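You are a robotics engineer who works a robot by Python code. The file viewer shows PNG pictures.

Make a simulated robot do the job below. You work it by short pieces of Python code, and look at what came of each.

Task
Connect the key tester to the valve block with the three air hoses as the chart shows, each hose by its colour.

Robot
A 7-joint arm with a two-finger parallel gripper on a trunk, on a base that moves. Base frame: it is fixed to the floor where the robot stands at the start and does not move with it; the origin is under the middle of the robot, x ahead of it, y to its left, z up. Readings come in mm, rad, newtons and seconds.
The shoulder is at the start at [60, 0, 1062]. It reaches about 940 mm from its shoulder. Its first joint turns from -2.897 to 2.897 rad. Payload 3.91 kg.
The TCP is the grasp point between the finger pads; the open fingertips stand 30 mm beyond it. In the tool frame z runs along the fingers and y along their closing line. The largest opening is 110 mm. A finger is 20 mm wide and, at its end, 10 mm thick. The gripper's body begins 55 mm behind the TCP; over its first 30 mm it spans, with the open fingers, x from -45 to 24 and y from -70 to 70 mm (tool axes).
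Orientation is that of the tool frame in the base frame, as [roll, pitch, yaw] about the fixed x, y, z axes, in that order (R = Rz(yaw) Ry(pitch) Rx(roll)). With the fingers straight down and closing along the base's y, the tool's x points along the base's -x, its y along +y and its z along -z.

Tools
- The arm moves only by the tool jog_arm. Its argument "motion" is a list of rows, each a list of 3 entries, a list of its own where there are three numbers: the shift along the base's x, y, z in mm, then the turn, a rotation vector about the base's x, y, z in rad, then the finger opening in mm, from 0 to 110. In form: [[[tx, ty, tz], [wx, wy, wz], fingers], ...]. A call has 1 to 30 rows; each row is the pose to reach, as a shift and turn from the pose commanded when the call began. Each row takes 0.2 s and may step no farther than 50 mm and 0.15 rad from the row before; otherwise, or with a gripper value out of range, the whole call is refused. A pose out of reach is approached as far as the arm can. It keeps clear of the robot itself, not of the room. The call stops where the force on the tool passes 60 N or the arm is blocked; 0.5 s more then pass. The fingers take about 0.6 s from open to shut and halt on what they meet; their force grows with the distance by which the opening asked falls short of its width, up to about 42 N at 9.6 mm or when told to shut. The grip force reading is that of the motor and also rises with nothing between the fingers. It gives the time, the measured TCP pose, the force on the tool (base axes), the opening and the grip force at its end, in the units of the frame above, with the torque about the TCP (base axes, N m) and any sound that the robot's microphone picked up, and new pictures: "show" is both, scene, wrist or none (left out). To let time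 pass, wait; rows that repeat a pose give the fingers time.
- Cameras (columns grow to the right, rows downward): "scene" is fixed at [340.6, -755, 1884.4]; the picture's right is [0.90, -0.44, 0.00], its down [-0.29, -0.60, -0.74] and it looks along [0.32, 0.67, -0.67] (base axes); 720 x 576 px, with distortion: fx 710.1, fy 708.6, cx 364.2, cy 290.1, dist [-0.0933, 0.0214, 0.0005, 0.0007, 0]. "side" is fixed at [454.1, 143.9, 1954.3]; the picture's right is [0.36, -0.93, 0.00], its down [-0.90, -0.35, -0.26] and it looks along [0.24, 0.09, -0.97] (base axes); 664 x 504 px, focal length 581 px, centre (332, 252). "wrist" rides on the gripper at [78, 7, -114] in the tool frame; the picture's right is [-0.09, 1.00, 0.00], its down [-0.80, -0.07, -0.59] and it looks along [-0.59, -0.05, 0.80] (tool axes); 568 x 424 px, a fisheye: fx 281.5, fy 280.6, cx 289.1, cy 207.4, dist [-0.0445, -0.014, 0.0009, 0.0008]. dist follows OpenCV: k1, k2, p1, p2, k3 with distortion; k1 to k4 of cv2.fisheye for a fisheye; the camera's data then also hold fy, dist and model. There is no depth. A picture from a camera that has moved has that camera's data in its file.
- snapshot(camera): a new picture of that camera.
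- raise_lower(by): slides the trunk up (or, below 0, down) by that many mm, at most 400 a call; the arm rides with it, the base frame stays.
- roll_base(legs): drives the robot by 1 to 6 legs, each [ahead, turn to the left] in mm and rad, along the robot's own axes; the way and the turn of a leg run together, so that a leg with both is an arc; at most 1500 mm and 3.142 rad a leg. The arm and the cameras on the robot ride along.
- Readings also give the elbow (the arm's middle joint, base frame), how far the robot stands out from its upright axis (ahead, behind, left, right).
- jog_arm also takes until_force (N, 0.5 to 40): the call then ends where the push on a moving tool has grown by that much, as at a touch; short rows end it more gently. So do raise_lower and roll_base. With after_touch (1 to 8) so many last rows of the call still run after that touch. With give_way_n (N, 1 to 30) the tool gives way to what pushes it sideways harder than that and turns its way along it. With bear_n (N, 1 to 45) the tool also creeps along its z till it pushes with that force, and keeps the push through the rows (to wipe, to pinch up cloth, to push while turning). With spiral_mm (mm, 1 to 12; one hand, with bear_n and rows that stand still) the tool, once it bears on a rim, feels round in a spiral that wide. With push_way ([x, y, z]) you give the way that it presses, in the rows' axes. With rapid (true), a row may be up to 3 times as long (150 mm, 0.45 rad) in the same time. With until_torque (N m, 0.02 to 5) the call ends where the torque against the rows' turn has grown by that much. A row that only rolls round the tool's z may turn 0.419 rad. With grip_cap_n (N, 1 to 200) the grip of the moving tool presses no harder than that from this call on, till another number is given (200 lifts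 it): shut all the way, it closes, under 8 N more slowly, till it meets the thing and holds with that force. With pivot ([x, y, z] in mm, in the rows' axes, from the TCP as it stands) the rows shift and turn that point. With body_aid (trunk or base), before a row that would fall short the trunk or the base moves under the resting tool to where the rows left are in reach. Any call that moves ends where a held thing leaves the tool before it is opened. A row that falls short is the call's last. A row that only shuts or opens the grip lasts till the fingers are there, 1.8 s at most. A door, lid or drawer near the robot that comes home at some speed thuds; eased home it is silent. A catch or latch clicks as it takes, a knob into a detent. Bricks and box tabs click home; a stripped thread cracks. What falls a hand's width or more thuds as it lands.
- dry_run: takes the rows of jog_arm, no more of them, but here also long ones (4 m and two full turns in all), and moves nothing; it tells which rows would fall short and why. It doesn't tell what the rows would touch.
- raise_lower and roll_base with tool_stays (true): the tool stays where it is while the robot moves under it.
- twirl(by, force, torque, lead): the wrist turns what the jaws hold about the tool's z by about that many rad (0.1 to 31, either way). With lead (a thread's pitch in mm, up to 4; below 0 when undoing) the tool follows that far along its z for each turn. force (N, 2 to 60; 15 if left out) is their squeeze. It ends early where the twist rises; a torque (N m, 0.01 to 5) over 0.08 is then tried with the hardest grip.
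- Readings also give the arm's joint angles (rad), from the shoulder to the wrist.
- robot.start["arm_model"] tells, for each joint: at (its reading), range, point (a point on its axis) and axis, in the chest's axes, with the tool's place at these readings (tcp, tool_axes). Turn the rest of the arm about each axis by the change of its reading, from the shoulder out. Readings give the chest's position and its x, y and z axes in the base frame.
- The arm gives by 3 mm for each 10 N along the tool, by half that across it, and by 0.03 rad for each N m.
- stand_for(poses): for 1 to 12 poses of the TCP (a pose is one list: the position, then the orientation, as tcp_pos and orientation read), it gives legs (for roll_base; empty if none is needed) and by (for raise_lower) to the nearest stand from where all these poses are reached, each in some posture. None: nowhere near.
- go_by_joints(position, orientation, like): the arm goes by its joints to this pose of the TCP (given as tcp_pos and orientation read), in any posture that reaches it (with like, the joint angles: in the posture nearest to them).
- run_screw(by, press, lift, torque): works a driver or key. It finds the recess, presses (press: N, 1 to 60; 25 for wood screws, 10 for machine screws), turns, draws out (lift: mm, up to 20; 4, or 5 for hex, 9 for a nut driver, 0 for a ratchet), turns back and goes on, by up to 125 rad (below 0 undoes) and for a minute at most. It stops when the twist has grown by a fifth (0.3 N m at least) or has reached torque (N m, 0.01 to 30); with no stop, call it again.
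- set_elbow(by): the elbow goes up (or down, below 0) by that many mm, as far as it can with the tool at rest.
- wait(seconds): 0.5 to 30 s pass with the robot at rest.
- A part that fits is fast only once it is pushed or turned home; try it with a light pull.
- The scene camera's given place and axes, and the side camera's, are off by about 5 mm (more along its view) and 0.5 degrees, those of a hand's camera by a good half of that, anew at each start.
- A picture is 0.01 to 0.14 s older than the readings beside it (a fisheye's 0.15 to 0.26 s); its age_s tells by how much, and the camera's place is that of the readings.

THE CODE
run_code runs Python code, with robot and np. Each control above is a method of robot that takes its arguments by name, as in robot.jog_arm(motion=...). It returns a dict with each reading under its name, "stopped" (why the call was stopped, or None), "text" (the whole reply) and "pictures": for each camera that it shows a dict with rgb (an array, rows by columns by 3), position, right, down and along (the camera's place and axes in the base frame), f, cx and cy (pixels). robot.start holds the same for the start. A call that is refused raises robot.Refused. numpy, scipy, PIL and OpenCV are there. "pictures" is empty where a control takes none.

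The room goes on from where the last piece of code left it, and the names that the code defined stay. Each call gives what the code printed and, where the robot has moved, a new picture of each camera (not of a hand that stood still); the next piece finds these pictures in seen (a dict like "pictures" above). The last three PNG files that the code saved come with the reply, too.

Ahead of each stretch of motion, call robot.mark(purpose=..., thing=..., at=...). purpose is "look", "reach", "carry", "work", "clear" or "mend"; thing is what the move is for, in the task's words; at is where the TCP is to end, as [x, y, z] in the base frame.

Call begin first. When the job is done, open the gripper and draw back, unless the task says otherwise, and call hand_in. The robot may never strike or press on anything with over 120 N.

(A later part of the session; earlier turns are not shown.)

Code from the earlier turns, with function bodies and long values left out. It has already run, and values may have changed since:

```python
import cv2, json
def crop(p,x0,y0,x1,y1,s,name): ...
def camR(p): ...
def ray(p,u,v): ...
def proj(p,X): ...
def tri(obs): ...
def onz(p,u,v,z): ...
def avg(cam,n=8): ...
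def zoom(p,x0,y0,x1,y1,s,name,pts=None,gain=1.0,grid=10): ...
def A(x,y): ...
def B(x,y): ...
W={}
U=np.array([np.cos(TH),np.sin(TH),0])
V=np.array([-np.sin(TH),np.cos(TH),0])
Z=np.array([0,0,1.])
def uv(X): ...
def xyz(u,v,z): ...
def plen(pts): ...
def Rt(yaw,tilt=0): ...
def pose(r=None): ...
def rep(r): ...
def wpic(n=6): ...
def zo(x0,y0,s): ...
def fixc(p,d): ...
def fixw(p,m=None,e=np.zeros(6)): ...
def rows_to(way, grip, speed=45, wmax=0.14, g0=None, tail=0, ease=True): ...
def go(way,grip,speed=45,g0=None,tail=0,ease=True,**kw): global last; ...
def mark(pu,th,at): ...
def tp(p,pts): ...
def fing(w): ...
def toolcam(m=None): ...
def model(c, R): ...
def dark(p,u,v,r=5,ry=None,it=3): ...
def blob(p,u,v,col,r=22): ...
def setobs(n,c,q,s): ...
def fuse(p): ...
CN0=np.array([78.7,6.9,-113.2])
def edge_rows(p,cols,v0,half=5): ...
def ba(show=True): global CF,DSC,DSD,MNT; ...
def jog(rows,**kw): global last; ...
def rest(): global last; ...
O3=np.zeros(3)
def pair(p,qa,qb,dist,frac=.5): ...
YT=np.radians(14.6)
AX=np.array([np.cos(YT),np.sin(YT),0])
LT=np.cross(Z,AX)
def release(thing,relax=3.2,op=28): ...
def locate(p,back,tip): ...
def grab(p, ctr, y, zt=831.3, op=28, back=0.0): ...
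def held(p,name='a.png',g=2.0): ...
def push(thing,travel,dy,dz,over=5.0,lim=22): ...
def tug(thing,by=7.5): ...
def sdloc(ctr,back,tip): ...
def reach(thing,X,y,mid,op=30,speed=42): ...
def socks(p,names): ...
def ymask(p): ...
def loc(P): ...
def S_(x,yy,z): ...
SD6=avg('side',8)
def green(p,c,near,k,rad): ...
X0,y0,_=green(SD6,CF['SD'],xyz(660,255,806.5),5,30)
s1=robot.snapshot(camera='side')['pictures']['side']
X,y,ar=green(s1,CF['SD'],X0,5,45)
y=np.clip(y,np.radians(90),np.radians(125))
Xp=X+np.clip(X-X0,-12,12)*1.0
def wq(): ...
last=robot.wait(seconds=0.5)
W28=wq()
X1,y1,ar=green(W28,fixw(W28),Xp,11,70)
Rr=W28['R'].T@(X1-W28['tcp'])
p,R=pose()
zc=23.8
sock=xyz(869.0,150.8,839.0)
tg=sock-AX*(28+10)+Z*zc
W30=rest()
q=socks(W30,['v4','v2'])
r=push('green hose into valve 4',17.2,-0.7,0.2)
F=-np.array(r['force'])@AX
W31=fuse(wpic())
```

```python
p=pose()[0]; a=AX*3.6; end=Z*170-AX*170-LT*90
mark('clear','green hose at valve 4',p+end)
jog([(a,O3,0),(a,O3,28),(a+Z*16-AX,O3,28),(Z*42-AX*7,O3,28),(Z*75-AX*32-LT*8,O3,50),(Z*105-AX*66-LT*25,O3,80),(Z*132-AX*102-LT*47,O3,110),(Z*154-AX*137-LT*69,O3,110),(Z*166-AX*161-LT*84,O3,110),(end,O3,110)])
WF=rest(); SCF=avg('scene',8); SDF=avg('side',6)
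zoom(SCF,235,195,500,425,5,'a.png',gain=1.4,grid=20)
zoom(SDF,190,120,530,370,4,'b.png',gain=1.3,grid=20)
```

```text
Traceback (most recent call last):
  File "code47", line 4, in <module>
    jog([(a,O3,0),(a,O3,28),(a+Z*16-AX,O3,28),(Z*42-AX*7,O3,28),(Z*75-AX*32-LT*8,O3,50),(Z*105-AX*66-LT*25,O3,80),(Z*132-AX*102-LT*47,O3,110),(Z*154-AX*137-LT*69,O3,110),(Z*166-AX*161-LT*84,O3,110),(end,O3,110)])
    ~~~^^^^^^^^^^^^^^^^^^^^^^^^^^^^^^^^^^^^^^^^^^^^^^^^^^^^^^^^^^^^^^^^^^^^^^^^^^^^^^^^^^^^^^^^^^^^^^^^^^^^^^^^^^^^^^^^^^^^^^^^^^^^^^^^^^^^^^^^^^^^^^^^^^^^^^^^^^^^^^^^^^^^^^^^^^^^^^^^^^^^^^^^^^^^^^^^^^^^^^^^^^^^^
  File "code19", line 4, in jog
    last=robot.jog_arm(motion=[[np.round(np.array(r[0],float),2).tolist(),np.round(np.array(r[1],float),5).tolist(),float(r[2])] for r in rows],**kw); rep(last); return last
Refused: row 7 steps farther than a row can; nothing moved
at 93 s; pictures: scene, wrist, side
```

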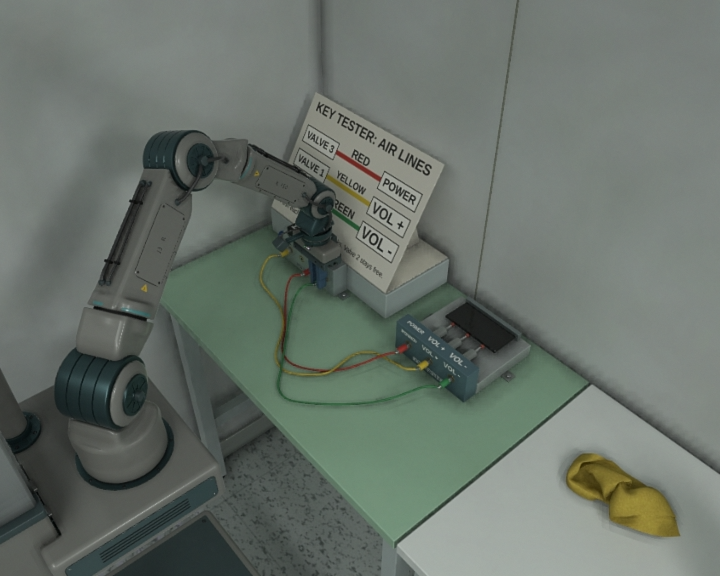

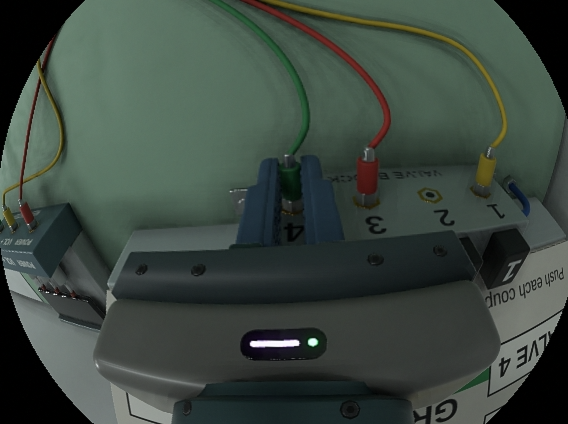

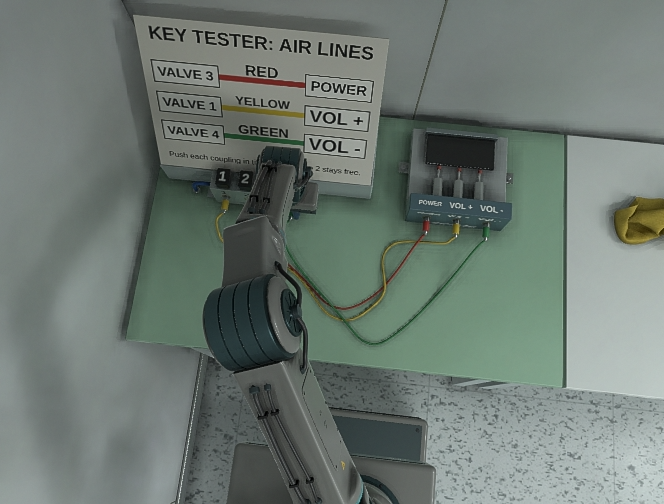

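```python
rows=[(a,O3,0),(a,O3,28),(a+Z*16-AX,O3,28),(Z*42-AX*7,O3,28),(Z*73-AX*30-LT*8,O3,50),(Z*101-AX*61-LT*23,O3,80),(Z*126-AX*94-LT*42,O3,110),(Z*148-AX*127-LT*63,O3,110),(Z*163-AX*155-LT*81,O3,110),(end,O3,110)]
print(np.linalg.norm(np.diff([r[0] for r in rows],axis=0),axis=1))
mark('clear','green hose at valve 4',p+end)
jog(rows)
WF=rest(); SCF=avg('scene',8); SDF=avg('side',6)
zoom(SCF,235,195,500,425,5,'a.png',gain=1.4,grid=20)
zoom(SDF,190,120,530,370,4,'b.png',gain=1.3,grid=20)
```

```text
[ 0.   16.03 27.72 39.42 44.38 45.55 44.88 36.51 18.84]
t 95.9 stop None | tcp [ 636.9  227.8 1035.1] uv [ 673.86   58.73 1035.1 ] yaw 14.47 zax [    1.8     1.1 -1000. ] | F(uv) [-0.52  1.17  0.4 ] T [0.0, 0.01, 0.0] grip 109.6 0.1 | {}
at 96 s; pictures: scene, wrist, side, a.png, b.png
```

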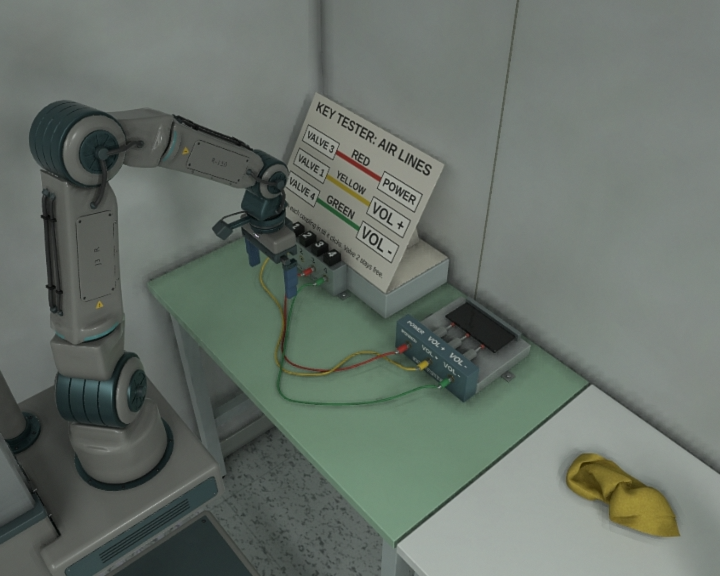

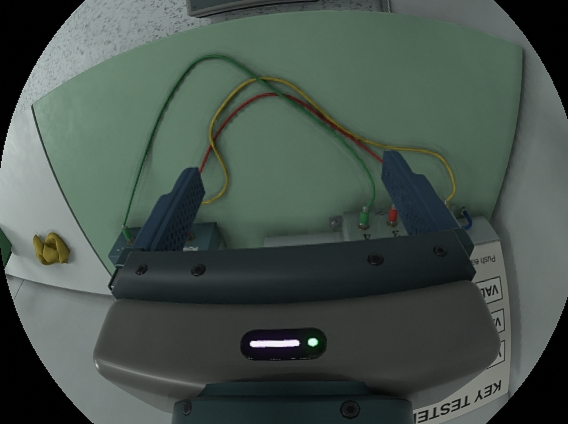

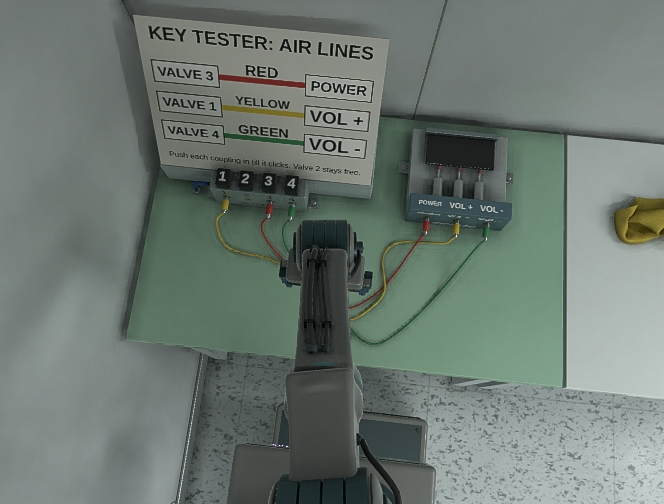

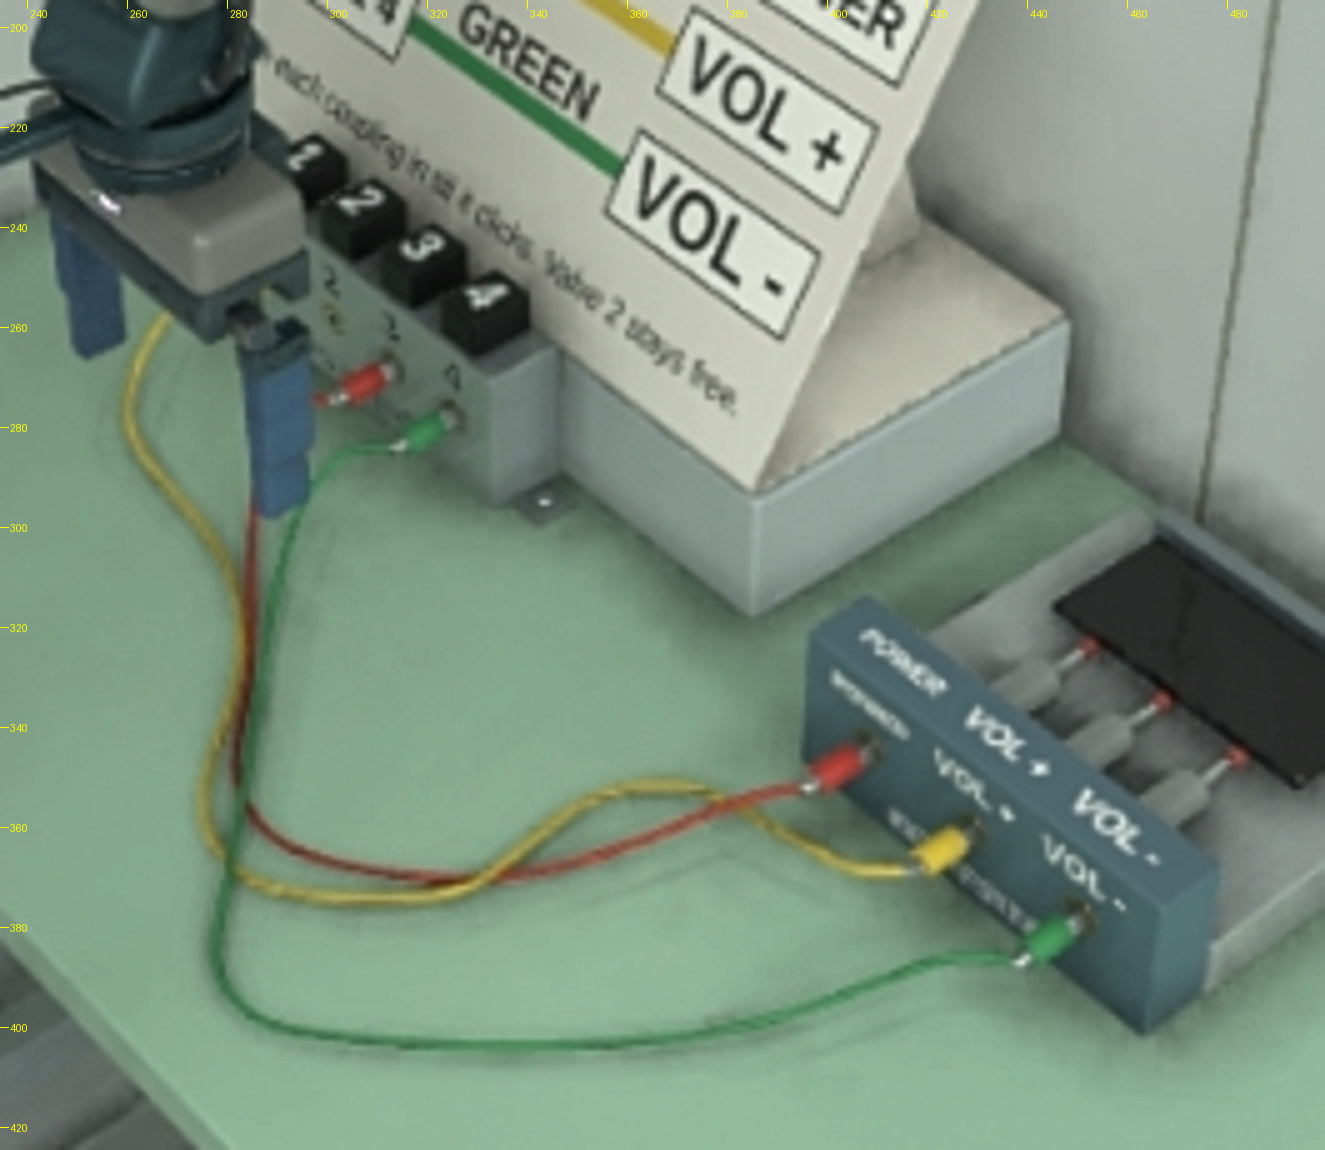

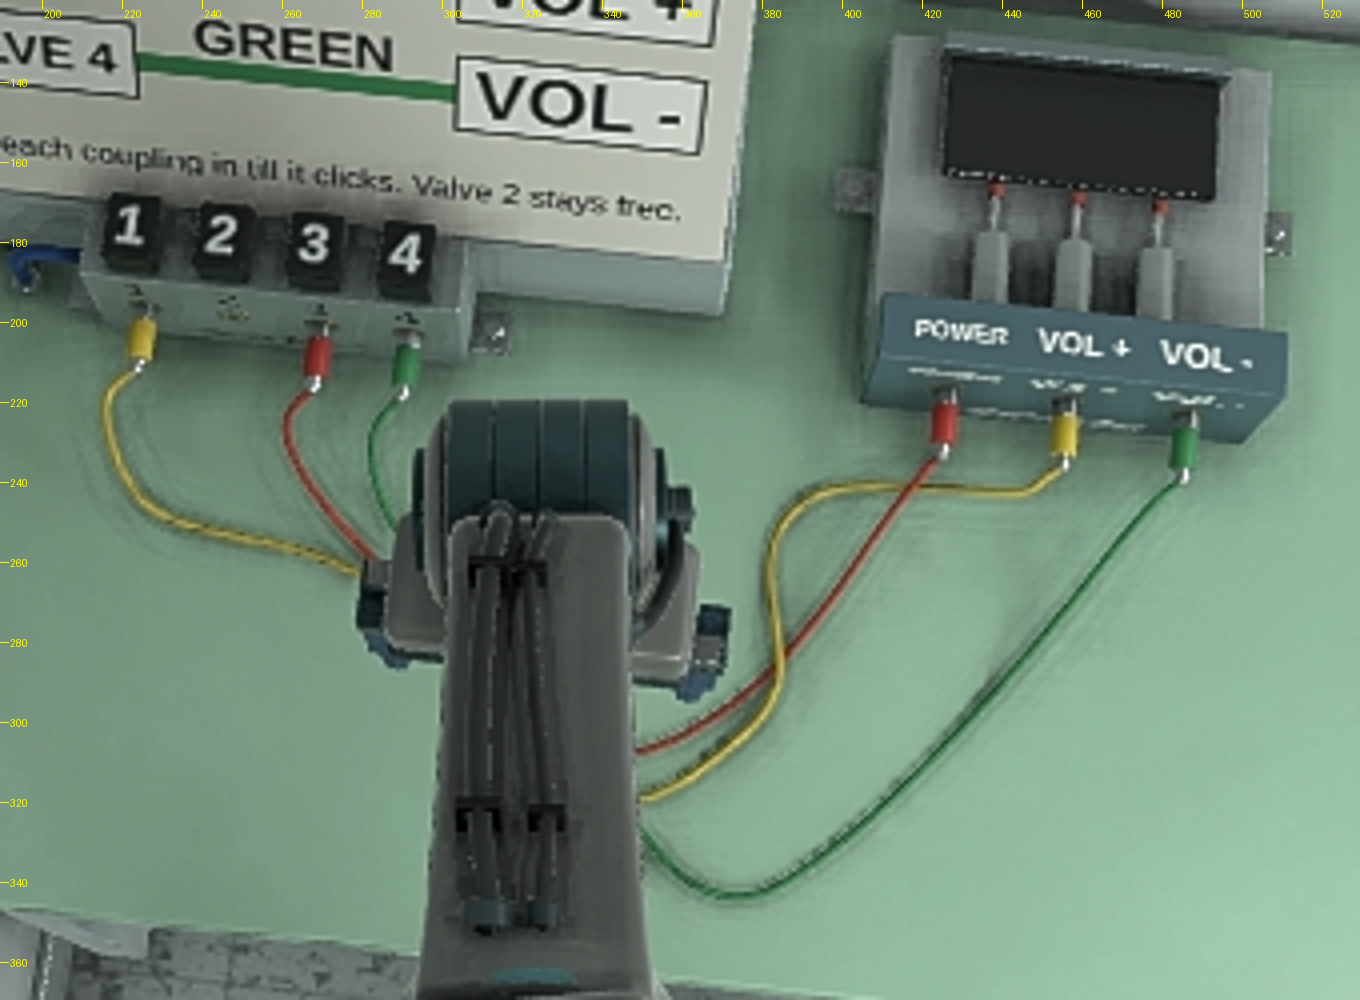

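Request:
hand_in()

```text
Handed in.
```

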